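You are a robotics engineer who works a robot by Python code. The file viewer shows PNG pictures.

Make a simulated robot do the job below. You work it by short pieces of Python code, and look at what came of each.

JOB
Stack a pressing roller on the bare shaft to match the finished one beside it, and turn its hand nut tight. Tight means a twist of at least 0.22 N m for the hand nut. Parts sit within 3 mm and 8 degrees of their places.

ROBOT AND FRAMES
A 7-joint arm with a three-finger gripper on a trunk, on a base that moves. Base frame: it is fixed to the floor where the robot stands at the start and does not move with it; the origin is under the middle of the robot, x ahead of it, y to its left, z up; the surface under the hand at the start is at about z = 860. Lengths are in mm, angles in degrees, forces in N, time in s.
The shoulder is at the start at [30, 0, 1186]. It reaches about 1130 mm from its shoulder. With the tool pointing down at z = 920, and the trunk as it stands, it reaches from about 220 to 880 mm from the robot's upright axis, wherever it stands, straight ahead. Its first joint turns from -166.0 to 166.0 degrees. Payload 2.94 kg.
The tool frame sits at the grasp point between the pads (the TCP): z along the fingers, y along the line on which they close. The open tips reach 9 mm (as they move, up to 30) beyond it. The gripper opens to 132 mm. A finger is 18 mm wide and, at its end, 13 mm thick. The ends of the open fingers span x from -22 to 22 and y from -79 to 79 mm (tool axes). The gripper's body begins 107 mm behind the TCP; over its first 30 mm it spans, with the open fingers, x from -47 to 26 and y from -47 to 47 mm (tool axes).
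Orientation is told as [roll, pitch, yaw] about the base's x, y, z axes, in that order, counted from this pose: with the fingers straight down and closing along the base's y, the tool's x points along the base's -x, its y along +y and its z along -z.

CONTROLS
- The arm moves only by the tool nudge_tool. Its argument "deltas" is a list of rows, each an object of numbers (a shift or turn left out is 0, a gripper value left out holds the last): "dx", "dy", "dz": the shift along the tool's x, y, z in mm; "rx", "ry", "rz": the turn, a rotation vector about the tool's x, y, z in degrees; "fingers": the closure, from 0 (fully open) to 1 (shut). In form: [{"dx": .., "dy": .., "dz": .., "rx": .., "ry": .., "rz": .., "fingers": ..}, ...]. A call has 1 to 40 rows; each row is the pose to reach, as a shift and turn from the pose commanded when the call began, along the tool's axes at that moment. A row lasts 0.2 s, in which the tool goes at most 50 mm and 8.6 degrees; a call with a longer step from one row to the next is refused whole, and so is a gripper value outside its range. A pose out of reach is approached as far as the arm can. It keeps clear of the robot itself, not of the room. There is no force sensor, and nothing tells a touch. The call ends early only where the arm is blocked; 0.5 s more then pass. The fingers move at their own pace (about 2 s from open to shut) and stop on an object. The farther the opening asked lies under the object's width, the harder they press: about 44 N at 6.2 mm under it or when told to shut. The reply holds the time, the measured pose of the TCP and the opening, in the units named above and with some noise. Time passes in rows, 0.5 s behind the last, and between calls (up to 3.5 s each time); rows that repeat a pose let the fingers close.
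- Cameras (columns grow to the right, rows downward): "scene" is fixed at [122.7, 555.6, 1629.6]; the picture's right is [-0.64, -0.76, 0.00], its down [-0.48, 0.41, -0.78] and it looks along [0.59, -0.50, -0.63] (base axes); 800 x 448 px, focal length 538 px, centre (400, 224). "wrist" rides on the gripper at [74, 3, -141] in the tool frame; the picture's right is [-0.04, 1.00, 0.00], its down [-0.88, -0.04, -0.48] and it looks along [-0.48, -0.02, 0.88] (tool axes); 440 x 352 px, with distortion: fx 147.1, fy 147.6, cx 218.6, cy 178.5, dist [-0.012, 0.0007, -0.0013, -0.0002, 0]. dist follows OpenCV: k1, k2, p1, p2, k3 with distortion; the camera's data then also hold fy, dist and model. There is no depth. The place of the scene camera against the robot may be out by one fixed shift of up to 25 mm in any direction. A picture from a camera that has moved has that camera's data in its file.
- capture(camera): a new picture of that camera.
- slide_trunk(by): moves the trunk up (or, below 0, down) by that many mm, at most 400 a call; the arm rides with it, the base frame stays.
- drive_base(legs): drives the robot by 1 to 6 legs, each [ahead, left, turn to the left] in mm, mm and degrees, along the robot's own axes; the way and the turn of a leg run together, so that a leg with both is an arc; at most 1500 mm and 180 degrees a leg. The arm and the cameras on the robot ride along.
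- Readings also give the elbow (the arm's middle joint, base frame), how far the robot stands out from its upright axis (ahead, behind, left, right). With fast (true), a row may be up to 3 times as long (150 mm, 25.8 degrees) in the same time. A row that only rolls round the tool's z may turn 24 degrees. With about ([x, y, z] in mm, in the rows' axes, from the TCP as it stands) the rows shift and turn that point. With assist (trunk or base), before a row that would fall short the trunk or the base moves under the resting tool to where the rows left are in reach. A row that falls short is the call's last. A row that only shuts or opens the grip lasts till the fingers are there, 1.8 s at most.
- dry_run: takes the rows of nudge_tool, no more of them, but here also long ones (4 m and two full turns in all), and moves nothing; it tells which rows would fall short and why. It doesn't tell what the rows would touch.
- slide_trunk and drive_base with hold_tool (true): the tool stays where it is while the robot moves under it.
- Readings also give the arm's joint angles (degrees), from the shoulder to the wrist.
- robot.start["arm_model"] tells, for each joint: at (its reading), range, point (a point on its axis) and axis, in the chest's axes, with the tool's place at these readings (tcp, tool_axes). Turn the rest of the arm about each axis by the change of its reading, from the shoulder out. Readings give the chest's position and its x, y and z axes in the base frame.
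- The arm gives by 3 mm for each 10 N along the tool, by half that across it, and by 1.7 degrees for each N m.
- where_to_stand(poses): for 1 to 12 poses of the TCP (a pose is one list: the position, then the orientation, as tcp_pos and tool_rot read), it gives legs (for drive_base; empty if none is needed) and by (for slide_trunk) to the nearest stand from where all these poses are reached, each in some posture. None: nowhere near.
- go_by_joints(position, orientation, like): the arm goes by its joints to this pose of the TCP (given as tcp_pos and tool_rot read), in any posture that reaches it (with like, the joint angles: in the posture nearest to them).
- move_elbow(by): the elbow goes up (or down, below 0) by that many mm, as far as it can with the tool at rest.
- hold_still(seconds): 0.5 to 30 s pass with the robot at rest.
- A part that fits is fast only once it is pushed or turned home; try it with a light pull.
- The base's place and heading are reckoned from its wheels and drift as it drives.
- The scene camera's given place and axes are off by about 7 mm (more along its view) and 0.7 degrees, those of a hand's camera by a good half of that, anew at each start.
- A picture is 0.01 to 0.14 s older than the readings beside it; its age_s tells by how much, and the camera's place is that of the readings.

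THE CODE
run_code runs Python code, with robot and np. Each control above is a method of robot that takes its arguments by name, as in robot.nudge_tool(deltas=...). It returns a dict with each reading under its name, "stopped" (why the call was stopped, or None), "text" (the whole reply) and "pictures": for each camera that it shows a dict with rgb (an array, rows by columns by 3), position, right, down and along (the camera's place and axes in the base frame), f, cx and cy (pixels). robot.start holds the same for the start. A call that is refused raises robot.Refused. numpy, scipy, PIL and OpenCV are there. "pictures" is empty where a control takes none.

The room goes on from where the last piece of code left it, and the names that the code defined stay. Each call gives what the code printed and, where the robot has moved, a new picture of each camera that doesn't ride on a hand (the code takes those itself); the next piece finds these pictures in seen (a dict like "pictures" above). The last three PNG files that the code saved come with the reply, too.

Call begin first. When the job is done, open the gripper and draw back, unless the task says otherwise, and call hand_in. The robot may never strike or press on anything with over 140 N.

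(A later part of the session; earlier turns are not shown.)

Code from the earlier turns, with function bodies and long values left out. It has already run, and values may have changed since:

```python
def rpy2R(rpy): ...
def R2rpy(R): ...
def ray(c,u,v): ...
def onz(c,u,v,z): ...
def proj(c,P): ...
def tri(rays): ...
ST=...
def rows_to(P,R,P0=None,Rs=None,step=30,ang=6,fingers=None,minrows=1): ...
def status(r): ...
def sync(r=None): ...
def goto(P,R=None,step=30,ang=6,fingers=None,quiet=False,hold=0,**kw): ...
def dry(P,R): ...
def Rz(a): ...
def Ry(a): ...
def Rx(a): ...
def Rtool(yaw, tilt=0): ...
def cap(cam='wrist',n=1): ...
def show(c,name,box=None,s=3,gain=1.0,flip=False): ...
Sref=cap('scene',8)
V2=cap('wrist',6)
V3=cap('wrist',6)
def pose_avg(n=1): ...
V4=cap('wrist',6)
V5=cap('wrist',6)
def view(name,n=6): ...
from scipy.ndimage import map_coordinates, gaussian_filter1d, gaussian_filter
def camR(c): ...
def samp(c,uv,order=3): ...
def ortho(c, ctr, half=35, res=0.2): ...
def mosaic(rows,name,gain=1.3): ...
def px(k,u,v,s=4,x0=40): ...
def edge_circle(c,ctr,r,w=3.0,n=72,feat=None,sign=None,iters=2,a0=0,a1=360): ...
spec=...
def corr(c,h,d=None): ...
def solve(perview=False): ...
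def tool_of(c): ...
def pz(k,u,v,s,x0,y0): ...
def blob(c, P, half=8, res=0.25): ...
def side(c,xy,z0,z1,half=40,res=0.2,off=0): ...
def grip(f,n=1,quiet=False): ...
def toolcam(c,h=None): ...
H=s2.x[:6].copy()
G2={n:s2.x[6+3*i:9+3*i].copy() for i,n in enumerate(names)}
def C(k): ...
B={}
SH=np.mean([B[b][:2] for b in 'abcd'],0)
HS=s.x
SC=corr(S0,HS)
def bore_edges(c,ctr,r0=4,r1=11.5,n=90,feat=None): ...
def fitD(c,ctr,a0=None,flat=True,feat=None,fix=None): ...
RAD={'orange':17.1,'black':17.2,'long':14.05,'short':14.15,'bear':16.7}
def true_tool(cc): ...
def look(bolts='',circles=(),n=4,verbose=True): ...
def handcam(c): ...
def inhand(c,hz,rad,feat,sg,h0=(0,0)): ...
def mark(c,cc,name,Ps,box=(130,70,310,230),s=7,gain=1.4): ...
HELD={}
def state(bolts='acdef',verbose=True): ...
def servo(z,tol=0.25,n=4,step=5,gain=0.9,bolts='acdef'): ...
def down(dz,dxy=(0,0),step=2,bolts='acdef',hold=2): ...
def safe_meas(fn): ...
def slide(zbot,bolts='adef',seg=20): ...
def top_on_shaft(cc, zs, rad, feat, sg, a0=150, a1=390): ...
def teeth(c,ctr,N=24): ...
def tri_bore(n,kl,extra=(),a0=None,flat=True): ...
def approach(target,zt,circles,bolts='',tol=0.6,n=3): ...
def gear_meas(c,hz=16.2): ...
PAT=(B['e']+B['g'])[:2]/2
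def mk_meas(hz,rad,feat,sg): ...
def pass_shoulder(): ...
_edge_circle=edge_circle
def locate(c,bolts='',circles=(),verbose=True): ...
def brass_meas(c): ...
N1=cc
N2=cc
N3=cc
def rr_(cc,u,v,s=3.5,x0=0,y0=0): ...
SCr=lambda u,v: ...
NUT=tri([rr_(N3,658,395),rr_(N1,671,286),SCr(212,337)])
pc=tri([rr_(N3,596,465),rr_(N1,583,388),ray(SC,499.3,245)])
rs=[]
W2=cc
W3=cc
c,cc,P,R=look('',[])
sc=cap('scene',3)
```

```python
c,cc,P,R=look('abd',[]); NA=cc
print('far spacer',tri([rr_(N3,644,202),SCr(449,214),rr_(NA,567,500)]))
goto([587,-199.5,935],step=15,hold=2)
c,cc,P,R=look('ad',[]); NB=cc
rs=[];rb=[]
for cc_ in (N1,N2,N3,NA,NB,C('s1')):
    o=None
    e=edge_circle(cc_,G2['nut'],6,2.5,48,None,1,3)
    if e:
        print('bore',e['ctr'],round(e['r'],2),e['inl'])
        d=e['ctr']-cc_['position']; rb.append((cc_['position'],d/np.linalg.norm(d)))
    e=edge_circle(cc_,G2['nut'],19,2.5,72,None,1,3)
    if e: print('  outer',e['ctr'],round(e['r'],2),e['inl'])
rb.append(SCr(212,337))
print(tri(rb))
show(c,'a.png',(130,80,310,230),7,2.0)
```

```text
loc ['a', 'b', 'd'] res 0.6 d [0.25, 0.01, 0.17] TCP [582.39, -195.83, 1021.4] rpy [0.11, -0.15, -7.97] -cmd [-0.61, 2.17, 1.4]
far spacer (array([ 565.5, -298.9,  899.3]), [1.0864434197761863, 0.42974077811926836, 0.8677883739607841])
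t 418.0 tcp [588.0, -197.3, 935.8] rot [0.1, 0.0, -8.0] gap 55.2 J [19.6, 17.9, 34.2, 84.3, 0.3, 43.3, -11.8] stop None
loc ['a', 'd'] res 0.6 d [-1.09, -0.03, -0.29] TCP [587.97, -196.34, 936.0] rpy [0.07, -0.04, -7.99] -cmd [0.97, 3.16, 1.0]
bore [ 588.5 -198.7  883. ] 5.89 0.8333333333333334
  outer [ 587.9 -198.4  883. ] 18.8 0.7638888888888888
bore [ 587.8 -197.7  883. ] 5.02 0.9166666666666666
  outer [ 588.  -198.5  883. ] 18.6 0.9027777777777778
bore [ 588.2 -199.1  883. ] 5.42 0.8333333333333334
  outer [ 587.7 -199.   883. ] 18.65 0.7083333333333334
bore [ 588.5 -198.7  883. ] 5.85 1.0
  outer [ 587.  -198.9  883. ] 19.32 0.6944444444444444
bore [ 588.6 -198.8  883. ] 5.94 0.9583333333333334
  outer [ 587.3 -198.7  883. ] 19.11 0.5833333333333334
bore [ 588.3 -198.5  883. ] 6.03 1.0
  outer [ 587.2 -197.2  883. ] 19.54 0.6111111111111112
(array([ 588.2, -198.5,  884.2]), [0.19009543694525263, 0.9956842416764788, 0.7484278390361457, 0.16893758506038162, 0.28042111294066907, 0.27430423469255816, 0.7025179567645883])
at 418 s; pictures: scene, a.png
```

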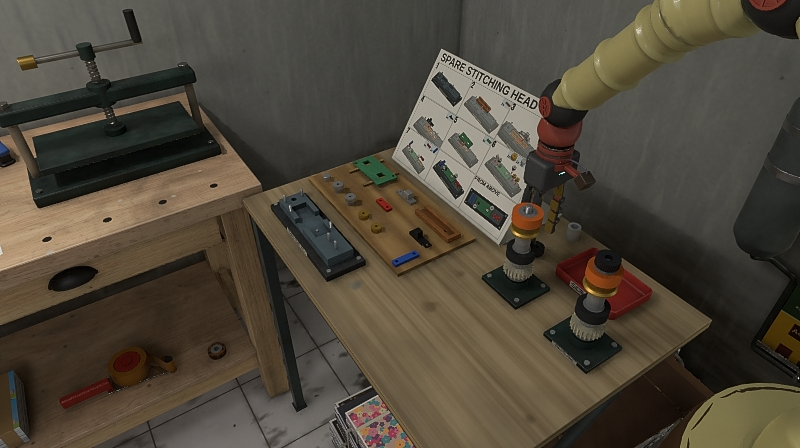

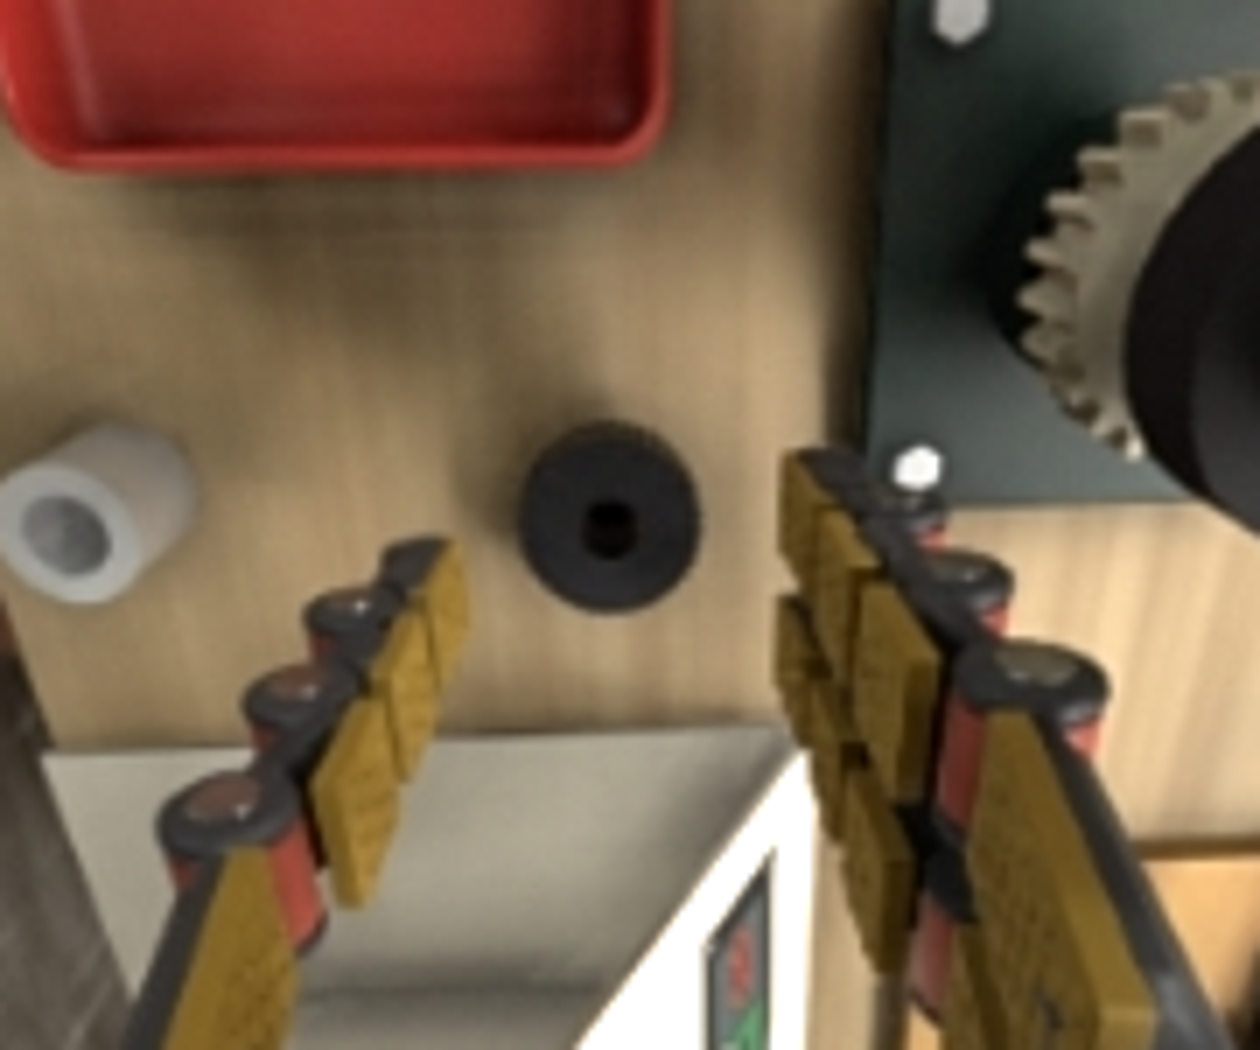

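```python
G2['nut']=np.array([588.2,-198.6,884.]); 
spec['nutb']=(6,None,1,3); RAD['nutb']=5.9; G2['nutb']=G2['nut']
c,cc,P,R=approach(G2['nut'],896.5,['nutb'],'ad',tol=0.8,n=3)
grip(0.69,2); grip(0.78,3)
c,cc,P2,R=look('ad',[])
hz=(P[2]+P2[2])/2-G2['nut'][2]; print(hz)
print(inhand(c,hz,5.9,None,1),inhand(c,hz,19,None,1))
goto(ST['P']+[-3,0,40],step=15,hold=1)
c2=cap('wrist',6)
print(inhand(c2,hz,5.9,None,1),inhand(c2,hz,19,None,1))
show(c2,'a.png',(160,110,280,210),9,2.2)
```

```text
loc ['nutb', 'a', 'd'] res 3.0 d [-0.1, 0.02, 0.83] TCP [587.36, -198.87, 896.97] rpy [0.1, -0.08, -8.02] -cmd [0.16, 3.0, 1.22]
loc ['nutb', 'a', 'd'] res 2.1 d [0.59, 0.29, 0.35] TCP [588.53, -199.23, 896.74] rpy [0.06, -0.12, -8.02] -cmd [0.74, 2.45, 1.32]
t 420.9 tcp [588.3, -199.1, 897.4] rot [0.1, 0.1, -8.1] gap 41.2 J [19.8, 21.0, 35.7, 83.3, 0.3, 39.8, -12.0] stop None
t 422.5 tcp [587.2, -198.9, 898.0] rot [0.3, 0.1, -8.1] gap 36.6 J [19.9, 20.9, 35.7, 83.3, 0.4, 40.0, -12.1] stop None
loc ['a', 'd'] res 0.3 d [-0.52, 0.6, 0.35] TCP [587.86, -198.74, 896.53] rpy [0.13, 0.04, -7.99] -cmd [0.07, 2.94, 1.11]
12.636832935676921
(array([-0.2,  0. , 12.6]), np.float64(6.073254026159797), np.float64(0.8888888888888888), np.float64(0.1853278253329838)) (array([ 0.5,  0.2, 12.6]), np.float64(18.6210358410707), np.float64(0.5833333333333334), np.float64(0.2164342784156177))
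t 423.6 tcp [584.8, -199.7, 936.6] rot [0.3, 0.1, -8.1] gap 36.6 J [20.1, 17.8, 34.1, 84.5, 0.4, 43.5, -12.3] stop None
(array([-2. , -0.2, 12.6]), np.float64(4.618584351490617), np.float64(0.7916666666666666), np.float64(0.2444037982368033)) (array([ 0. ,  0. , 12.6]), np.float64(18.268854364711885), np.float64(0.8194444444444444), np.float64(0.20603078848898743))
at 424 s; pictures: scene, a.png
```

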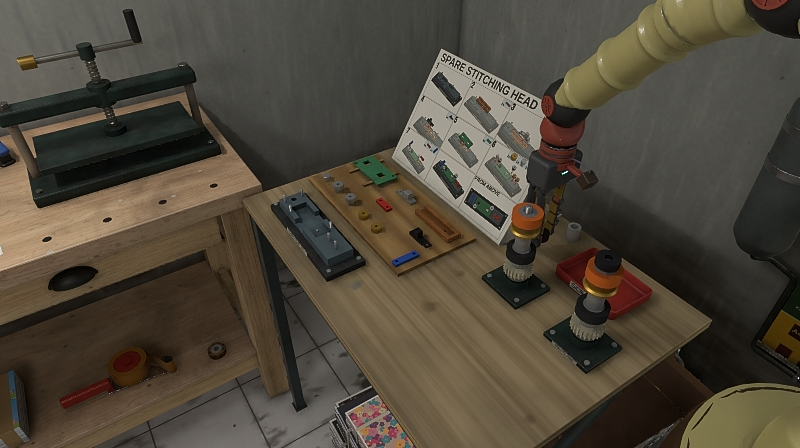

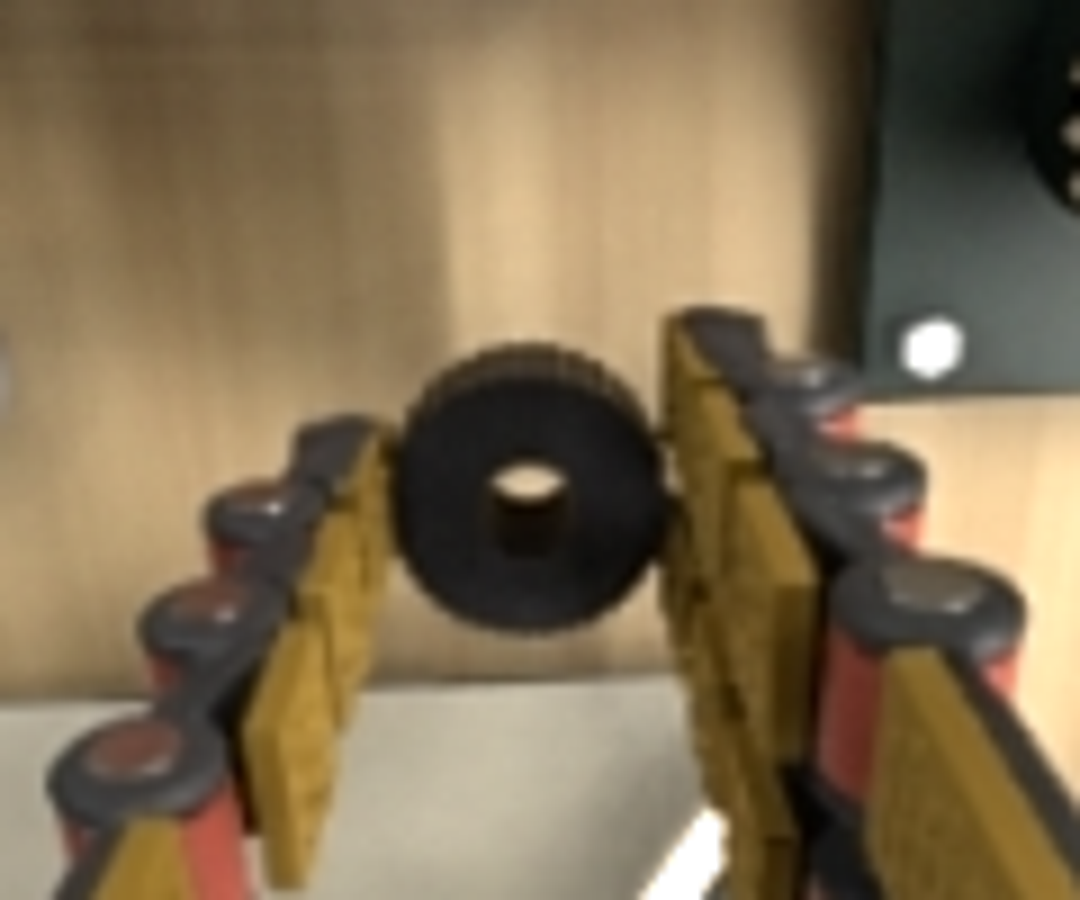

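```python
HELD.update(t=22,h=np.array([-0.15,0.15,12.6]),meas=None)
goto([582,-201,1140],step=20)
goto([556,-97,1140],Rtool(70))
goto([556,-97,1140],Rtool(156))
goto([556,-97,1103],step=15,hold=3)
look('abcd')
state('cd')
servo(1062,tol=0.4,gain=0.5,bolts='cd')
mark(HELD['c'],HELD['cc'],'a.png',[B[b] for b in B]+[[*SH,1059.5]],s=6)
print(ST['last']['text'])
```

```text
t 426.3 tcp [583.4, -198.3, 1142.5] rot [0.3, 0.1, -8.1] gap 36.6 J [20.0, 8.7, 23.8, 82.1, 0.3, 65.2, -12.1] stop None
t 430.0 tcp [555.6, -97.2, 1142.8] rot [-0.2, -0.5, 70.1] gap 36.6 J [10.9, 0.9, 25.9, 90.4, 0.6, 62.3, -81.2] stop None
t 433.5 tcp [555.4, -95.5, 1141.4] rot [-0.6, -0.1, 155.9] gap 36.6 J [10.8, 1.2, 25.8, 90.3, 0.7, 62.6, -167.1] stop None
t 434.8 tcp [555.3, -94.6, 1104.3] rot [-0.3, 0.1, 155.9] gap 36.6 J [10.5, 2.0, 27.9, 91.7, 0.3, 57.9, -166.6] stop None
loc ['a', 'c', 'd'] res 6.9 d [-1.42, -0.17, 0.37] TCP [556.12, -95.79, 1104.31] rpy [-0.31, 0.17, 155.88] -cmd [0.12, 1.21, 1.31]
bottom err [0.9, 0.8] z 1069.6 h [-0.15, 0.15, 12.6] rpy [-0.31, 0.17, 155.85] TCP-cmd [0.1, 1.4, 1.2] gap 36.6
bottom err [-0.2, -0.16] z 1063.1 h [-0.15, 0.15, 12.6] rpy [-0.37, 0.11, 155.94] TCP-cmd [-0.5, 0.8, 2.3] gap 36.6
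time_s: 435.7
tcp_pos: [555.4, -95.7, 1096.6]
tool_rot: [-0.3, 0.1, 155.9]
finger_gap: 36.6
joint angles: [10.6, 2.0, 28.4, 92.1, 0.4, 57.0, -166.7]
elbow: [183.8, -28.1, 1552.2]
joints allow a turn about the tool's z of: [330.0, 0.0]
trunk travel left (down, up): [-224.0, 316.0]
robot x, y, heading: [0.8, 0.5, -0.1]
stands out: [644.0, 270.0, 274.0, 270.0]
chest position: [5.2, 1.0, 1160.1]
chest axes: [[1.0, 0.0, -0.0041], [0.0, 1.0, -0.0002], [0.0041, 0.0002, 1.0]]
at 436 s; pictures: scene, a.png
```

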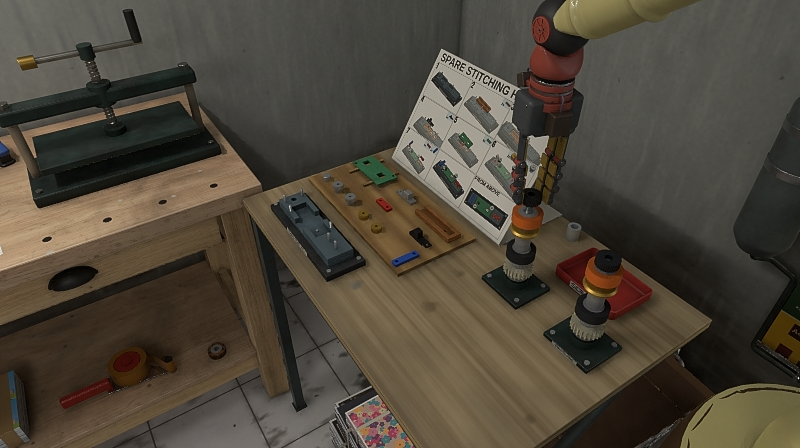

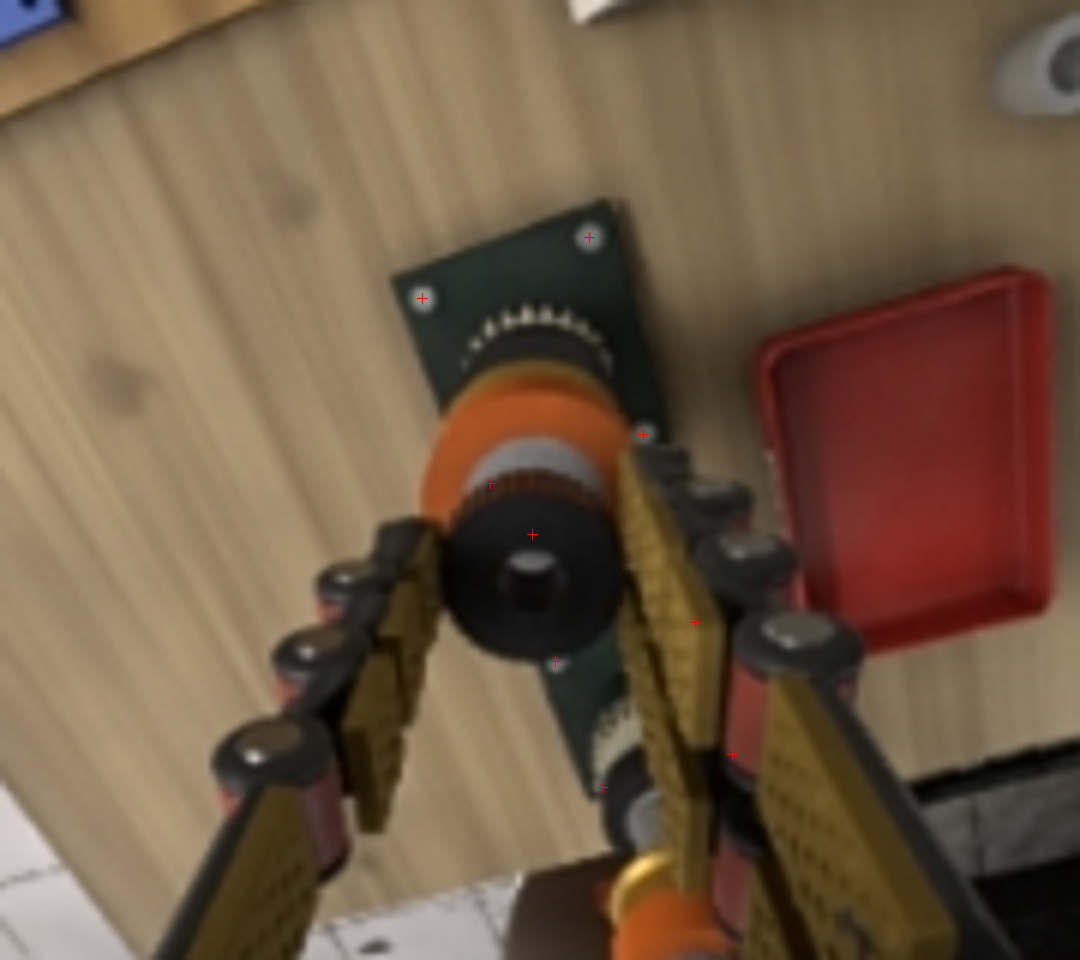

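```python
def vis_bolts(yaw):
    u=-np.array([np.cos(np.radians(yaw)),np.sin(np.radians(yaw))])
    return ''.join(b for b in 'abcd' if (B[b][:2]-SH)@u>0)
def nstate(n=4):
    yaw=R2rpy(ST['R'])[2]
    c,cc,P,R=look(vis_bolts(yaw),n=n,verbose=False)
    bot=P+R@(HELD['h']+[0,0,22])
    e=edge_circle(cc,[*SH,1044],17.1,2.5,30,[1,-.3,-.7],1,1,yaw+180-45,yaw+180+45)
    # orange hub edge, measured along the line of sight: gives the camera's height over the roller
    u=-np.array([np.cos(np.radians(yaw)),np.sin(np.radians(yaw))])
    dy=(R2rpy(R)[2]-yaw+180)%360-180
    print('yaw %.1f dyaw %.2f (read %.1f)'%(yaw,dy,(ST['last']['tool_rot'][2]-yaw+180)%360-180),'err',(bot[:2]-SH).round(1).tolist(),'zbot %.1f'%bot[2],'(read %.1f)'%(ST['last']['tcp_pos'][2]-34.6),'cmd %.1f'%(ST['P'][2]-34.6),'rp',R2rpy(R)[:2].round(2).tolist(),'gap',ST['last']['finger_gap'])
    HELD.update(c=c,cc=cc,P=P,R=R,bot=bot,dyaw=dy)
for i in range(5):
    goto(ST['P']+[0,0,-2],step=1,hold=1,quiet=True); nstate()
    if HELD['P'][2]-ST['P'][2]>3.8: break
show(HELD['c'],'a.png',(160,100,280,210),8,1.8)
sc=cap('scene',4); show(sc,'b.png',(495,160,565,250),10,1.6)
```

```text
yaw 156.0 dyaw -0.05 (read -0.1) err [0.3, -0.5] zbot 1061.0 (read 1060.4) cmd 1058.8 rp [-0.33, 0.1] gap 36.6
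yaw 156.0 dyaw -0.16 (read -0.1) err [-0.2, -0.0] zbot 1058.1 (read 1058.5) cmd 1056.8 rp [-0.3, 0.11] gap 36.6
yaw 156.0 dyaw -0.14 (read -0.1) err [-0.4, -0.1] zbot 1057.9 (read 1058.2) cmd 1054.8 rp [-0.32, 0.08] gap 36.6
yaw 156.0 dyaw -0.02 (read -0.1) err [-0.2, -0.8] zbot 1054.7 (read 1054.0) cmd 1052.8 rp [-0.32, 0.11] gap 36.6
yaw 156.0 dyaw -0.08 (read -0.1) err [0.2, -1.0] zbot 1052.7 (read 1051.5) cmd 1050.8 rp [-0.15, 0.16] gap 36.0
at 439 s; pictures: scene, a.png, b.png
```

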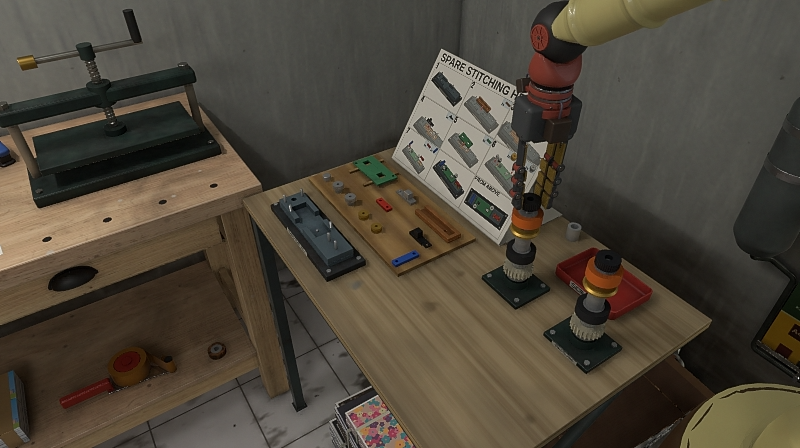

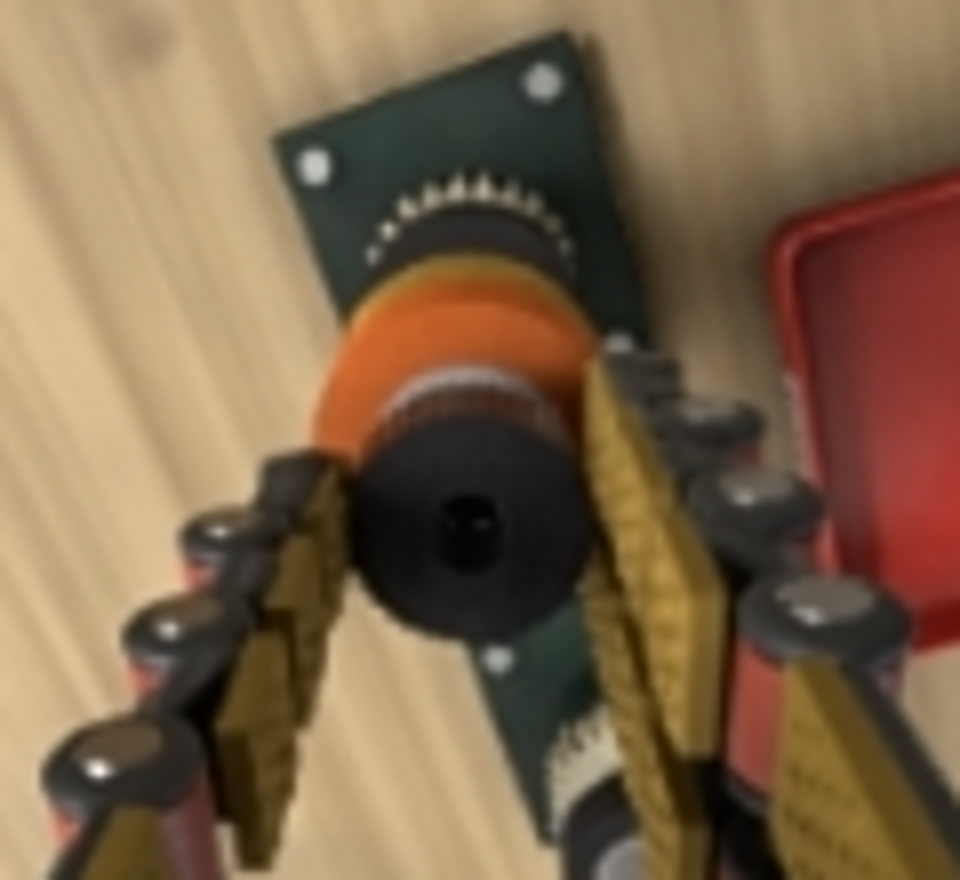

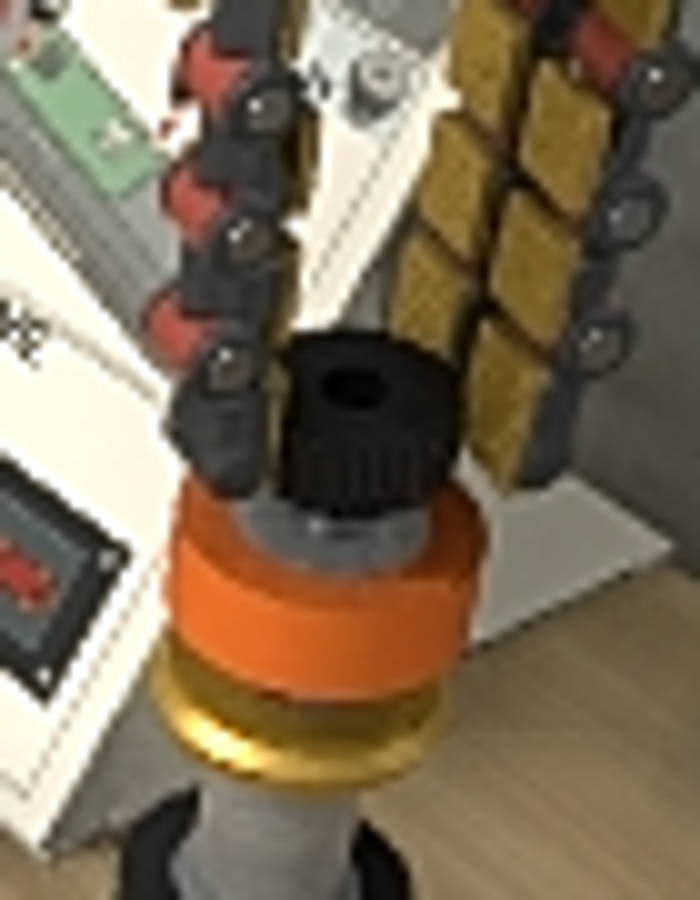

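```python
def nut_inhand(c):
    hc=handcam(c)
    e=_edge_circle(hc,[0.15,0.15,-12.6],18.4,2.5,40,None,1,1,-60,60)
    if e is None: return None
    # far-side rim position along the tool axis line
    rr=np.arange(12,25,0.1); out=[]
    for a in np.radians(np.arange(-30,31,5)):
        Pp=np.stack([rr*np.cos(a),rr*np.sin(a),np.full(len(rr),-12.6)],1)
        g=gaussian_filter1d(samp(hc,proj(hc,Pp)).mean(1),3,order=1); out.append(rr[g.argmax()])
    return round(float(np.median(out)),2)
print(nut_inhand(c2),nut_inhand(HELD['c']))
for i in range(3):
    goto(ST['P']+[0,0.2,-1.5],step=1,hold=1,quiet=True); nstate(); print(nut_inhand(HELD['c']))
    if HELD['P'][2]-ST['P'][2]>3.3: break
```

```text
18.2 18.2
yaw 156.0 dyaw -0.08 (read -0.1) err [0.3, -1.0] zbot 1052.5 (read 1051.5) cmd 1049.3 rp [-0.18, 0.18] gap 36.0
18.0
yaw 156.0 dyaw -0.08 (read -0.1) err [0.4, -1.0] zbot 1052.5 (read 1051.5) cmd 1047.8 rp [-0.18, 0.23] gap 36.0
18.0
at 441 s; pictures: scene
```

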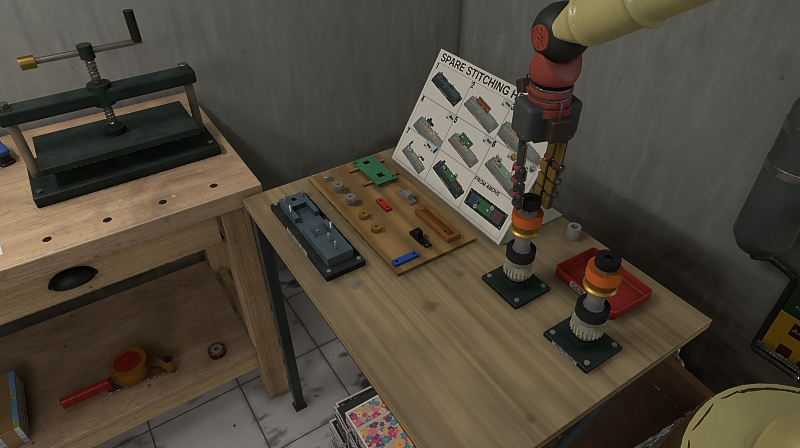

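```python
YAW=156.0
def turn(dyaw,dz=0,dxy=(0,0),ang=8,hold=1):
    global YAW
    YAW+=dyaw
    r=goto(ST['P']+[dxy[0],dxy[1],dz],Rtool(YAW),ang=ang,hold=hold,quiet=True)
    return r
goto(ST['P']+[0,0.2,1.7],step=1,hold=1,quiet=True); nstate()
for i in range(6):
    r=turn(-55,-0.38); nstate(); print('     ',nut_inhand(HELD['c']))
    if r['stopped'] or abs(HELD['dyaw'])>0.9: break
sc=cap('scene',4); show(sc,'b.png',(495,160,565,250),10,1.6)
```

```text
yaw 156.0 dyaw -0.08 (read -0.1) err [0.4, -1.0] zbot 1052.5 (read 1051.5) cmd 1049.5 rp [-0.18, 0.22] gap 36.0
yaw 101.0 dyaw 0.32 (read 0.3) err [-0.5, -1.0] zbot 1052.8 (read 1051.2) cmd 1049.1 rp [-0.2, -0.0] gap 36.0
      18.0
yaw 46.0 dyaw 0.20 (read 0.2) err [-0.8, 0.2] zbot 1051.6 (read 1050.8) cmd 1048.7 rp [-0.16, 0.08] gap 36.0
      18.0
yaw -9.0 dyaw -0.09 (read -0.1) err [0.0, 0.5] zbot 1050.8 (read 1050.5) cmd 1048.3 rp [-0.13, 0.1] gap 36.0
      17.9
yaw -64.0 dyaw 0.26 (read 0.1) err [0.5, 0.3] zbot 1050.8 (read 1051.3) cmd 1048.0 rp [-0.14, -0.01] gap 36.0
      17.8
yaw -119.0 dyaw 0.05 (read -0.0) err [1.1, -0.4] zbot 1051.7 (read 1051.1) cmd 1047.6 rp [-0.15, 0.12] gap 36.0
      17.9
yaw -174.0 dyaw -0.04 (read -0.0) err [0.6, -0.8] zbot 1049.6 (read 1050.4) cmd 1047.2 rp [-0.04, 0.05] gap 36.0
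      18.3
at 452 s; pictures: scene, b.png
```

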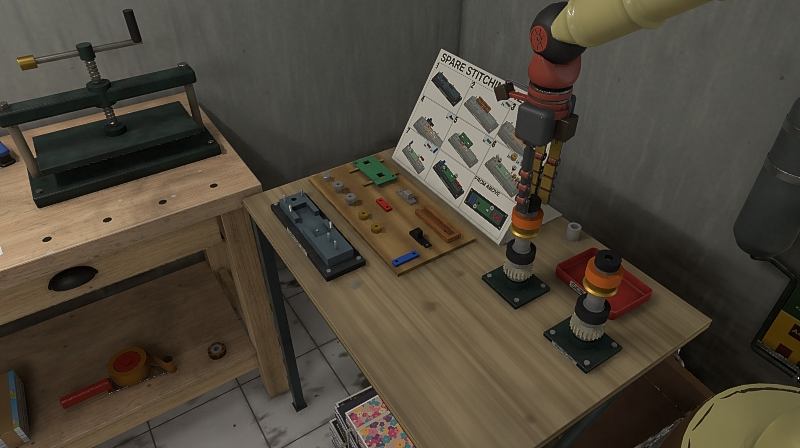

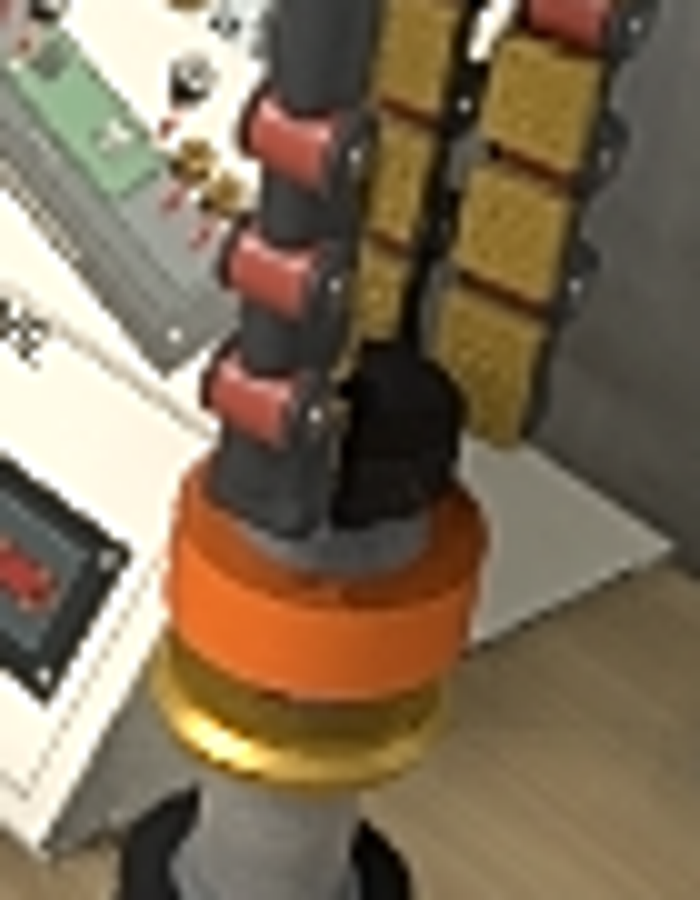

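```python
goto(ST['P']+[0,0,4.5],step=1.5,hold=2,quiet=True); nstate(); print(nut_inhand(HELD['c']))
goto(ST['P']+[0,0,-2.8],step=1.5,hold=2,quiet=True); nstate()
```

```text
yaw -174.0 dyaw -0.04 (read -0.0) err [0.6, -0.9] zbot 1050.1 (read 1050.4) cmd 1051.7 rp [-0.06, 0.05] gap 36.0
18.0
yaw -174.0 dyaw -0.05 (read -0.0) err [0.7, -0.8] zbot 1049.9 (read 1050.4) cmd 1048.9 rp [-0.09, 0.11] gap 36.0
at 454 s; pictures: scene
```

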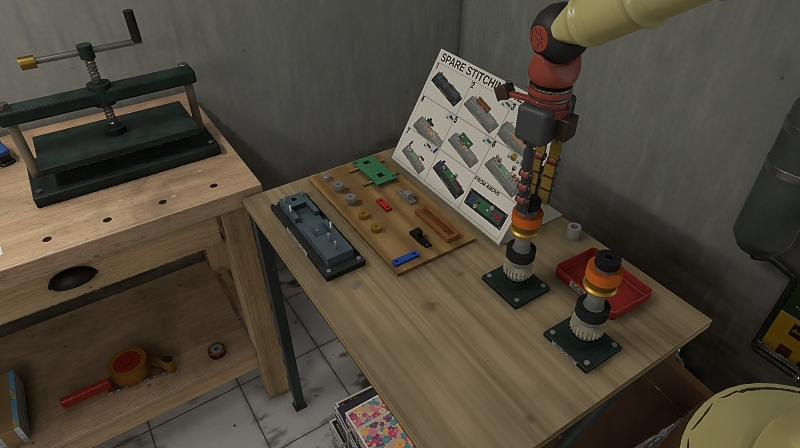

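```python
def windback(to=156.0):
    global YAW
    grip(0.58,2,quiet=True)
    while YAW<to-0.01:
        turn(min(165,to-YAW),ang=18,hold=0)
    nstate()
def centre():
    for i in range(2):
        e=SH-HELD['bot'][:2]
        if np.linalg.norm(e)<0.7: break
        goto(ST['P']+[*(e*0.7),0],hold=1,quiet=True); nstate()
windback(); centre()
c=HELD['c']; cc=HELD['cc']
def nut_height(cc,yaw):
    out=[]
    for z in np.arange(1064,1076,2.):
        e=_edge_circle(cc,[*SH,z],6,3,48,None,1,2)
        if e: out.append((z,round(float((e['ctr'][:2]-SH)@[np.cos(np.radians(yaw)),np.sin(np.radians(yaw))]),2),round(e['r'],1)))
    return out
print(nut_height(cc,YAW))
grip(0.70,1,quiet=True); grip(0.75,3); nstate(); print(nut_inhand(HELD['c']))
for i in range(6):
    r=turn(-55,-0.38); nstate(); print('     ',nut_inhand(HELD['c']))
    if r['stopped'] or abs(HELD['dyaw'])>0.7: break
show(HELD['c'],'a.png',(160,100,280,210),8,1.8)
```

```text
yaw 156.0 dyaw 0.16 (read 0.3) err [0.2, 1.6] zbot 1049.5 (read 1049.3) cmd 1048.9 rp [-0.41, -0.18] gap 54.8
yaw 156.0 dyaw -0.06 (read 0.0) err [0.8, -0.5] zbot 1050.0 (read 1049.4) cmd 1048.9 rp [-0.51, -0.18] gap 54.8
yaw 156.0 dyaw -0.01 (read 0.0) err [-0.4, -0.1] zbot 1051.4 (read 1050.3) cmd 1048.9 rp [-0.52, -0.19] gap 54.8
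[(np.float64(1064.0), 3.03, np.float64(6.1)), (np.float64(1066.0), 2.52, np.float64(6.4)), (np.float64(1068.0), 1.61, np.float64(6.3)), (np.float64(1070.0), 0.73, np.float64(6.2)), (np.float64(1072.0), -0.17, np.float64(6.1)), (np.float64(1074.0), -1.05, np.float64(6.0))]
t 463.2 tcp [553.7, -96.1, 1085.2] rot [-0.2, -0.1, 156.1] gap 36.3 J [10.7, 2.8, 28.4, 92.9, 0.3, 55.6, -166.9] stop None
yaw 156.0 dyaw 0.05 (read 0.1) err [-1.0, -0.5] zbot 1050.3 (read 1050.6) cmd 1048.9 rp [-0.3, -0.03] gap 36.3
17.3
yaw 101.0 dyaw -0.17 (read -0.1) err [-1.0, 0.1] zbot 1050.5 (read 1050.4) cmd 1048.5 rp [-0.42, 0.01] gap 36.3
      17.1
yaw 46.0 dyaw -0.06 (read 0.1) err [-0.1, 0.7] zbot 1050.4 (read 1050.5) cmd 1048.1 rp [-0.13, -0.45] gap 36.3
      17.0
yaw -9.0 dyaw -0.06 (read -0.1) err [1.3, 0.2] zbot 1049.0 (read 1050.2) cmd 1047.8 rp [-0.05, -0.18] gap 36.3
      16.9
yaw -64.0 dyaw 0.04 (read 0.1) err [1.0, -0.8] zbot 1049.3 (read 1049.1) cmd 1047.4 rp [0.05, -0.25] gap 36.3
      16.9
yaw -119.0 dyaw -0.03 (read -0.1) err [0.2, -1.3] zbot 1048.5 (read 1047.5) cmd 1047.0 rp [0.11, -0.08] gap 36.3
      17.0
yaw -174.0 dyaw -0.25 (read -0.2) err [-0.5, -0.9] zbot 1049.0 (read 1047.2) cmd 1046.6 rp [-0.14, 0.0] gap 36.3
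      17.4
at 473 s; pictures: scene, a.png
```

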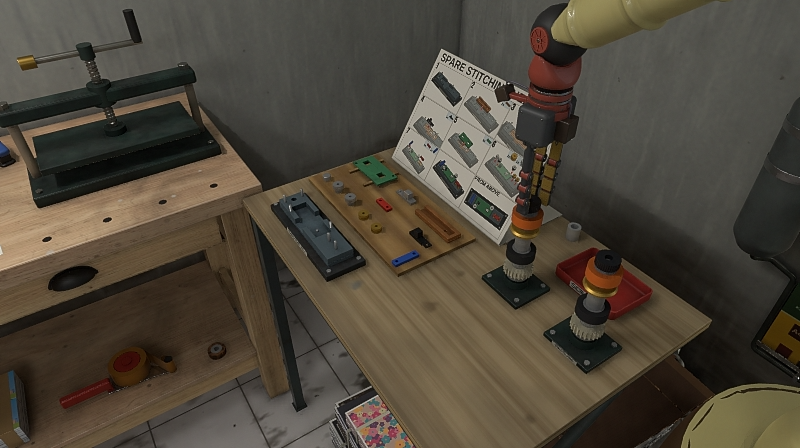

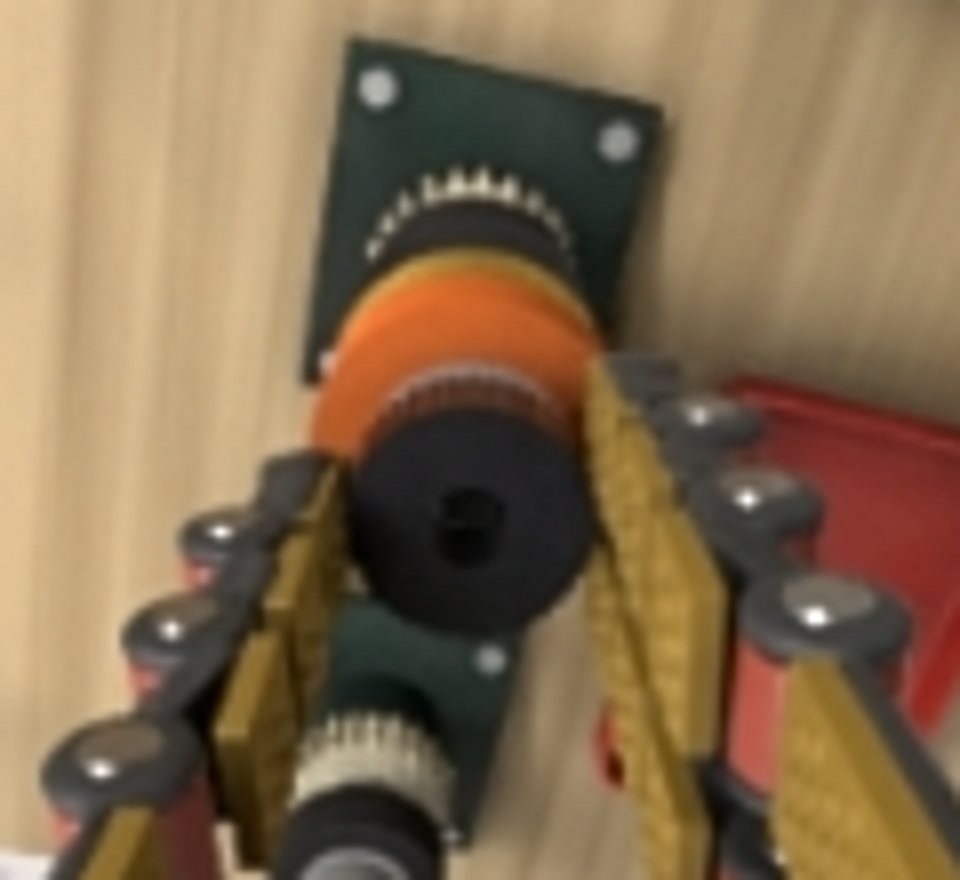

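```python
windback(); centre()
print(nut_height(HELD['cc'],YAW))
grip(0.70,1,quiet=True); grip(0.75,3); nstate(); print(nut_inhand(HELD['c']))
for i in range(8):
    r=turn(-41,-0.28); nstate(); print('     ',nut_inhand(HELD['c']))
    if r['stopped'] or abs(HELD['dyaw'])>0.6: break
show(HELD['c'],'a.png',(160,100,280,210),8,1.8)
```

```text
yaw 156.0 dyaw 0.22 (read 0.4) err [-0.4, -0.3] zbot 1049.0 (read 1048.5) cmd 1046.6 rp [-0.24, -0.21] gap 55.3
[(np.float64(1064.0), 2.63, np.float64(6.3)), (np.float64(1066.0), 1.73, np.float64(6.2)), (np.float64(1068.0), 0.82, np.float64(6.1)), (np.float64(1070.0), -0.07, np.float64(6.0)), (np.float64(1072.0), -0.97, np.float64(5.9)), (np.float64(1074.0), -1.86, np.float64(5.9))]
t 481.7 tcp [555.4, -97.0, 1083.1] rot [-0.3, -0.4, 155.8] gap 36.3 J [10.7, 3.6, 28.0, 92.8, 0.3, 55.8, -166.6] stop None
yaw 156.0 dyaw -0.16 (read -0.2) err [-1.3, -0.4] zbot 1048.3 (read 1048.5) cmd 1046.6 rp [-0.21, -0.29] gap 36.3
17.5
yaw 115.0 dyaw -0.16 (read -0.2) err [-0.6, 0.4] zbot 1047.9 (read 1048.2) cmd 1046.3 rp [-0.07, -0.16] gap 36.3
      17.3
yaw 74.0 dyaw 0.13 (read 0.0) err [-0.3, 0.7] zbot 1047.6 (read 1047.3) cmd 1046.1 rp [-0.1, -0.15] gap 36.3
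      17.4
yaw 33.0 dyaw 0.09 (read 0.0) err [0.5, 0.9] zbot 1046.5 (read 1047.1) cmd 1045.8 rp [-0.16, -0.26] gap 36.3
      17.3
yaw -8.0 dyaw -0.03 (read 0.1) err [1.3, 0.1] zbot 1046.1 (read 1047.2) cmd 1045.5 rp [-0.0, -0.23] gap 36.3
      17.1
yaw -49.0 dyaw 0.03 (read 0.1) err [1.1, -0.5] zbot 1047.3 (read 1047.0) cmd 1045.2 rp [-0.06, -0.04] gap 36.3
      17.1
yaw -90.0 dyaw 0.07 (read 0.0) err [0.7, -1.3] zbot 1047.0 (read 1046.1) cmd 1044.9 rp [0.14, 0.0] gap 36.3
      17.2
yaw -131.0 dyaw 0.19 (read 0.0) err [-0.4, -2.0] zbot 1047.3 (read 1045.9) cmd 1044.7 rp [0.13, 0.3] gap 36.3
      17.2
yaw -172.0 dyaw 0.17 (read 0.2) err [-0.7, -0.9] zbot 1047.1 (read 1046.4) cmd 1044.4 rp [0.04, 0.14] gap 36.3
      17.6
at 494 s; pictures: scene, a.png
```

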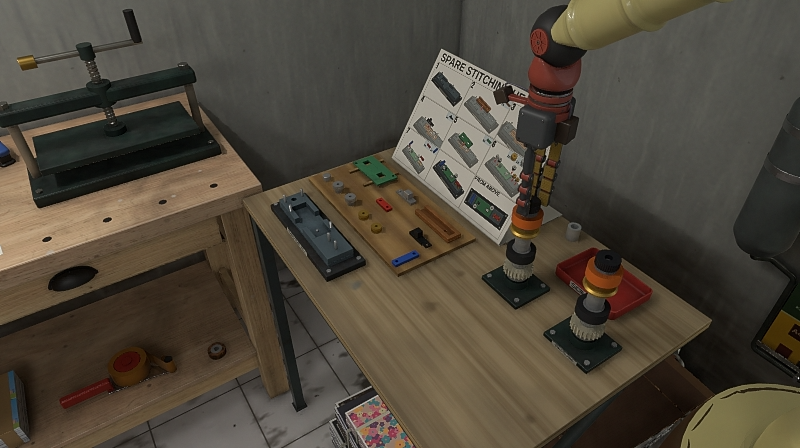

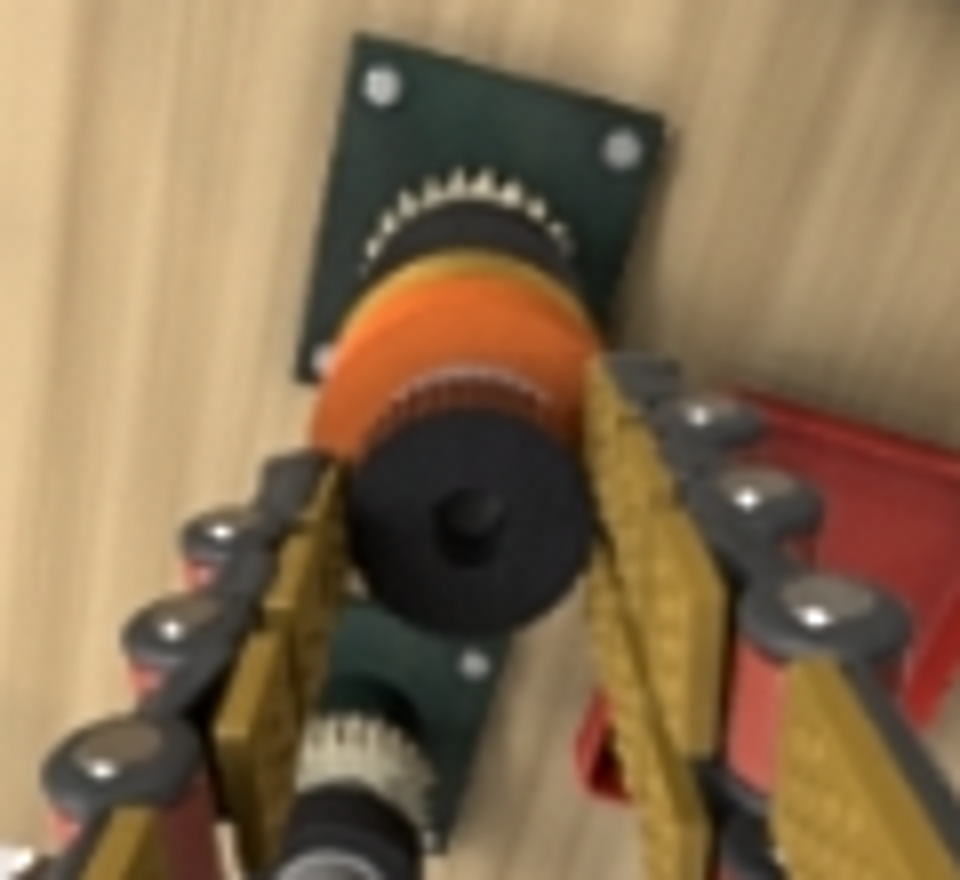

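```python
def knurl(c,ctr,ztop,yaw,N=None):
    a=np.radians(yaw+180+np.arange(-38,38.1,0.5)); f=0
    for dz in (4,6,8,10,12):
        Pp=np.stack([ctr[0]+18.7*np.cos(a),ctr[1]+18.7*np.sin(a),np.full(len(a),ztop-dz)],1)
        f=f+samp(c,proj(c,Pp)).mean(1)/5
    f=(f-gaussian_filter1d(f,14))*np.hanning(len(f))
    Ns=[N] if N else range(20,60)
    z=[(f*np.exp(1j*n*a)).mean() for n in Ns]; i=int(np.argmax(np.abs(z)))
    return Ns[i],round(float(abs(z[i])),2),round(float(np.degrees(np.angle(z[i]))/Ns[i]),2)
print(knurl(handcam(HELD['c']),[-0.7,0.15],-12.8,0))
windback(); centre()
print(nut_height(HELD['cc'],YAW))
grip(0.70,1,quiet=True); grip(0.75,3); nstate(); print(nut_inhand(HELD['c']))
KN=knurl(handcam(HELD['c']),[-0.7,0.15],-12.8,0)[0]; print(knurl(handcam(HELD['c']),[-0.7,0.15],-12.8,0))
for i in range(16):
    r=turn(-20.5,-0.11); nstate(); print('     ',nut_inhand(HELD['c']),knurl(handcam(HELD['c']),[-0.7,0.15],-12.8,0,KN))
    if r['stopped'] or abs(HELD['dyaw'])>0.6: break
show(HELD['c'],'a.png',(160,100,280,210),8,1.8)
```

```text
(39, 0.33, -4.23)
yaw 156.0 dyaw 0.32 (read 0.3) err [-1.5, 0.0] zbot 1046.1 (read 1045.2) cmd 1044.4 rp [-0.09, -0.07] gap 55.4
yaw 156.0 dyaw 0.12 (read 0.1) err [0.5, -0.3] zbot 1045.6 (read 1046.2) cmd 1044.4 rp [-0.05, -0.14] gap 55.4
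[(np.float64(1064.0), 1.35, np.float64(6.3)), (np.float64(1066.0), 0.44, np.float64(6.2)), (np.float64(1068.0), -0.46, np.float64(6.1)), (np.float64(1070.0), -0.37, np.float64(5.2)), (np.float64(1072.0), -1.28, np.float64(5.1)), (np.float64(1074.0), -2.79, np.float64(5.5))]
t 502.9 tcp [555.7, -98.5, 1080.2] rot [-0.3, -0.2, 156.1] gap 37.0 J [10.8, 3.6, 28.0, 93.1, 0.5, 55.1, -167.1] stop None
yaw 156.0 dyaw 0.07 (read 0.1) err [0.2, -1.1] zbot 1046.0 (read 1045.6) cmd 1044.4 rp [-0.47, -0.11] gap 37.0
19.0
(37, 0.39, -2.13)
yaw 135.5 dyaw -0.03 (read 0.0) err [-0.0, -0.8] zbot 1045.3 (read 1045.5) cmd 1044.3 rp [-0.41, -0.14] gap 37.0
      18.9 (37, 0.35, -2.77)
yaw 115.0 dyaw 0.01 (read -0.1) err [-0.1, -0.7] zbot 1044.4 (read 1045.4) cmd 1044.2 rp [-0.38, -0.14] gap 37.0
      19.0 (37, 0.08, -3.97)
yaw 94.5 dyaw 0.10 (read 0.1) err [-0.5, -0.8] zbot 1045.5 (read 1045.2) cmd 1044.0 rp [-0.07, -0.16] gap 37.0
      18.9 (37, 0.07, 4.67)
yaw 74.0 dyaw -0.10 (read 0.0) err [-0.6, -0.1] zbot 1044.8 (read 1045.1) cmd 1043.9 rp [-0.12, -0.07] gap 37.0
      19.0 (37, 0.08, 2.55)
yaw 53.5 dyaw 0.18 (read 0.1) err [-0.8, -0.3] zbot 1045.3 (read 1045.0) cmd 1043.8 rp [0.01, 0.14] gap 37.0
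      19.0 (37, 0.08, 2.18)
yaw 33.0 dyaw 0.11 (read 0.1) err [-0.4, -0.2] zbot 1045.1 (read 1044.9) cmd 1043.7 rp [0.02, -0.08] gap 37.0
      18.9 (37, 0.06, 3.53)
yaw 12.5 dyaw 0.04 (read 0.1) err [-0.7, 0.3] zbot 1044.4 (read 1044.8) cmd 1043.6 rp [0.14, 0.02] gap 37.0
      18.8 (37, 0.12, 0.68)
yaw -8.0 dyaw -0.05 (read 0.0) err [-0.4, 0.6] zbot 1044.5 (read 1044.7) cmd 1043.5 rp [0.04, 0.11] gap 37.0
      18.7 (37, 0.1, -1.1)
yaw -28.5 dyaw -0.16 (read -0.2) err [-0.3, 0.4] zbot 1044.1 (read 1044.3) cmd 1043.4 rp [0.08, 0.12] gap 37.0
      18.6 (37, 0.13, -1.63)
yaw -49.0 dyaw -0.15 (read -0.1) err [0.2, -0.2] zbot 1043.9 (read 1044.2) cmd 1043.3 rp [0.14, 0.42] gap 37.0
      18.8 (37, 0.33, -1.69)
yaw -69.5 dyaw 0.32 (read 0.1) err [0.4, 0.4] zbot 1044.2 (read 1044.1) cmd 1043.2 rp [0.02, 0.17] gap 37.0
      18.6 (37, 0.39, -2.7)
yaw -90.0 dyaw -0.18 (read -0.2) err [0.8, -0.4] zbot 1044.8 (read 1044.0) cmd 1043.1 rp [-0.14, 0.12] gap 37.0
      18.8 (37, 0.34, -2.84)
yaw -110.5 dyaw 0.09 (read 0.2) err [0.8, -0.2] zbot 1044.8 (read 1043.9) cmd 1042.9 rp [0.0, 0.28] gap 37.0
      18.8 (37, 0.4, -3.07)
yaw -131.0 dyaw -0.07 (read -0.2) err [0.7, -0.6] zbot 1043.9 (read 1043.8) cmd 1042.8 rp [-0.04, 0.27] gap 37.0
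      18.8 (37, 0.37, -2.93)
yaw -151.5 dyaw 0.28 (read 0.2) err [0.6, -0.8] zbot 1043.6 (read 1043.5) cmd 1042.7 rp [-0.11, 0.23] gap 37.0
      18.8 (37, 0.38, -3.29)
yaw -172.0 dyaw 0.12 (read 0.3) err [0.5, -0.9] zbot 1043.0 (read 1043.4) cmd 1042.6 rp [-0.04, 0.19] gap 37.0
      19.0 (37, 0.49, -3.66)
at 518 s; pictures: scene, a.png
```

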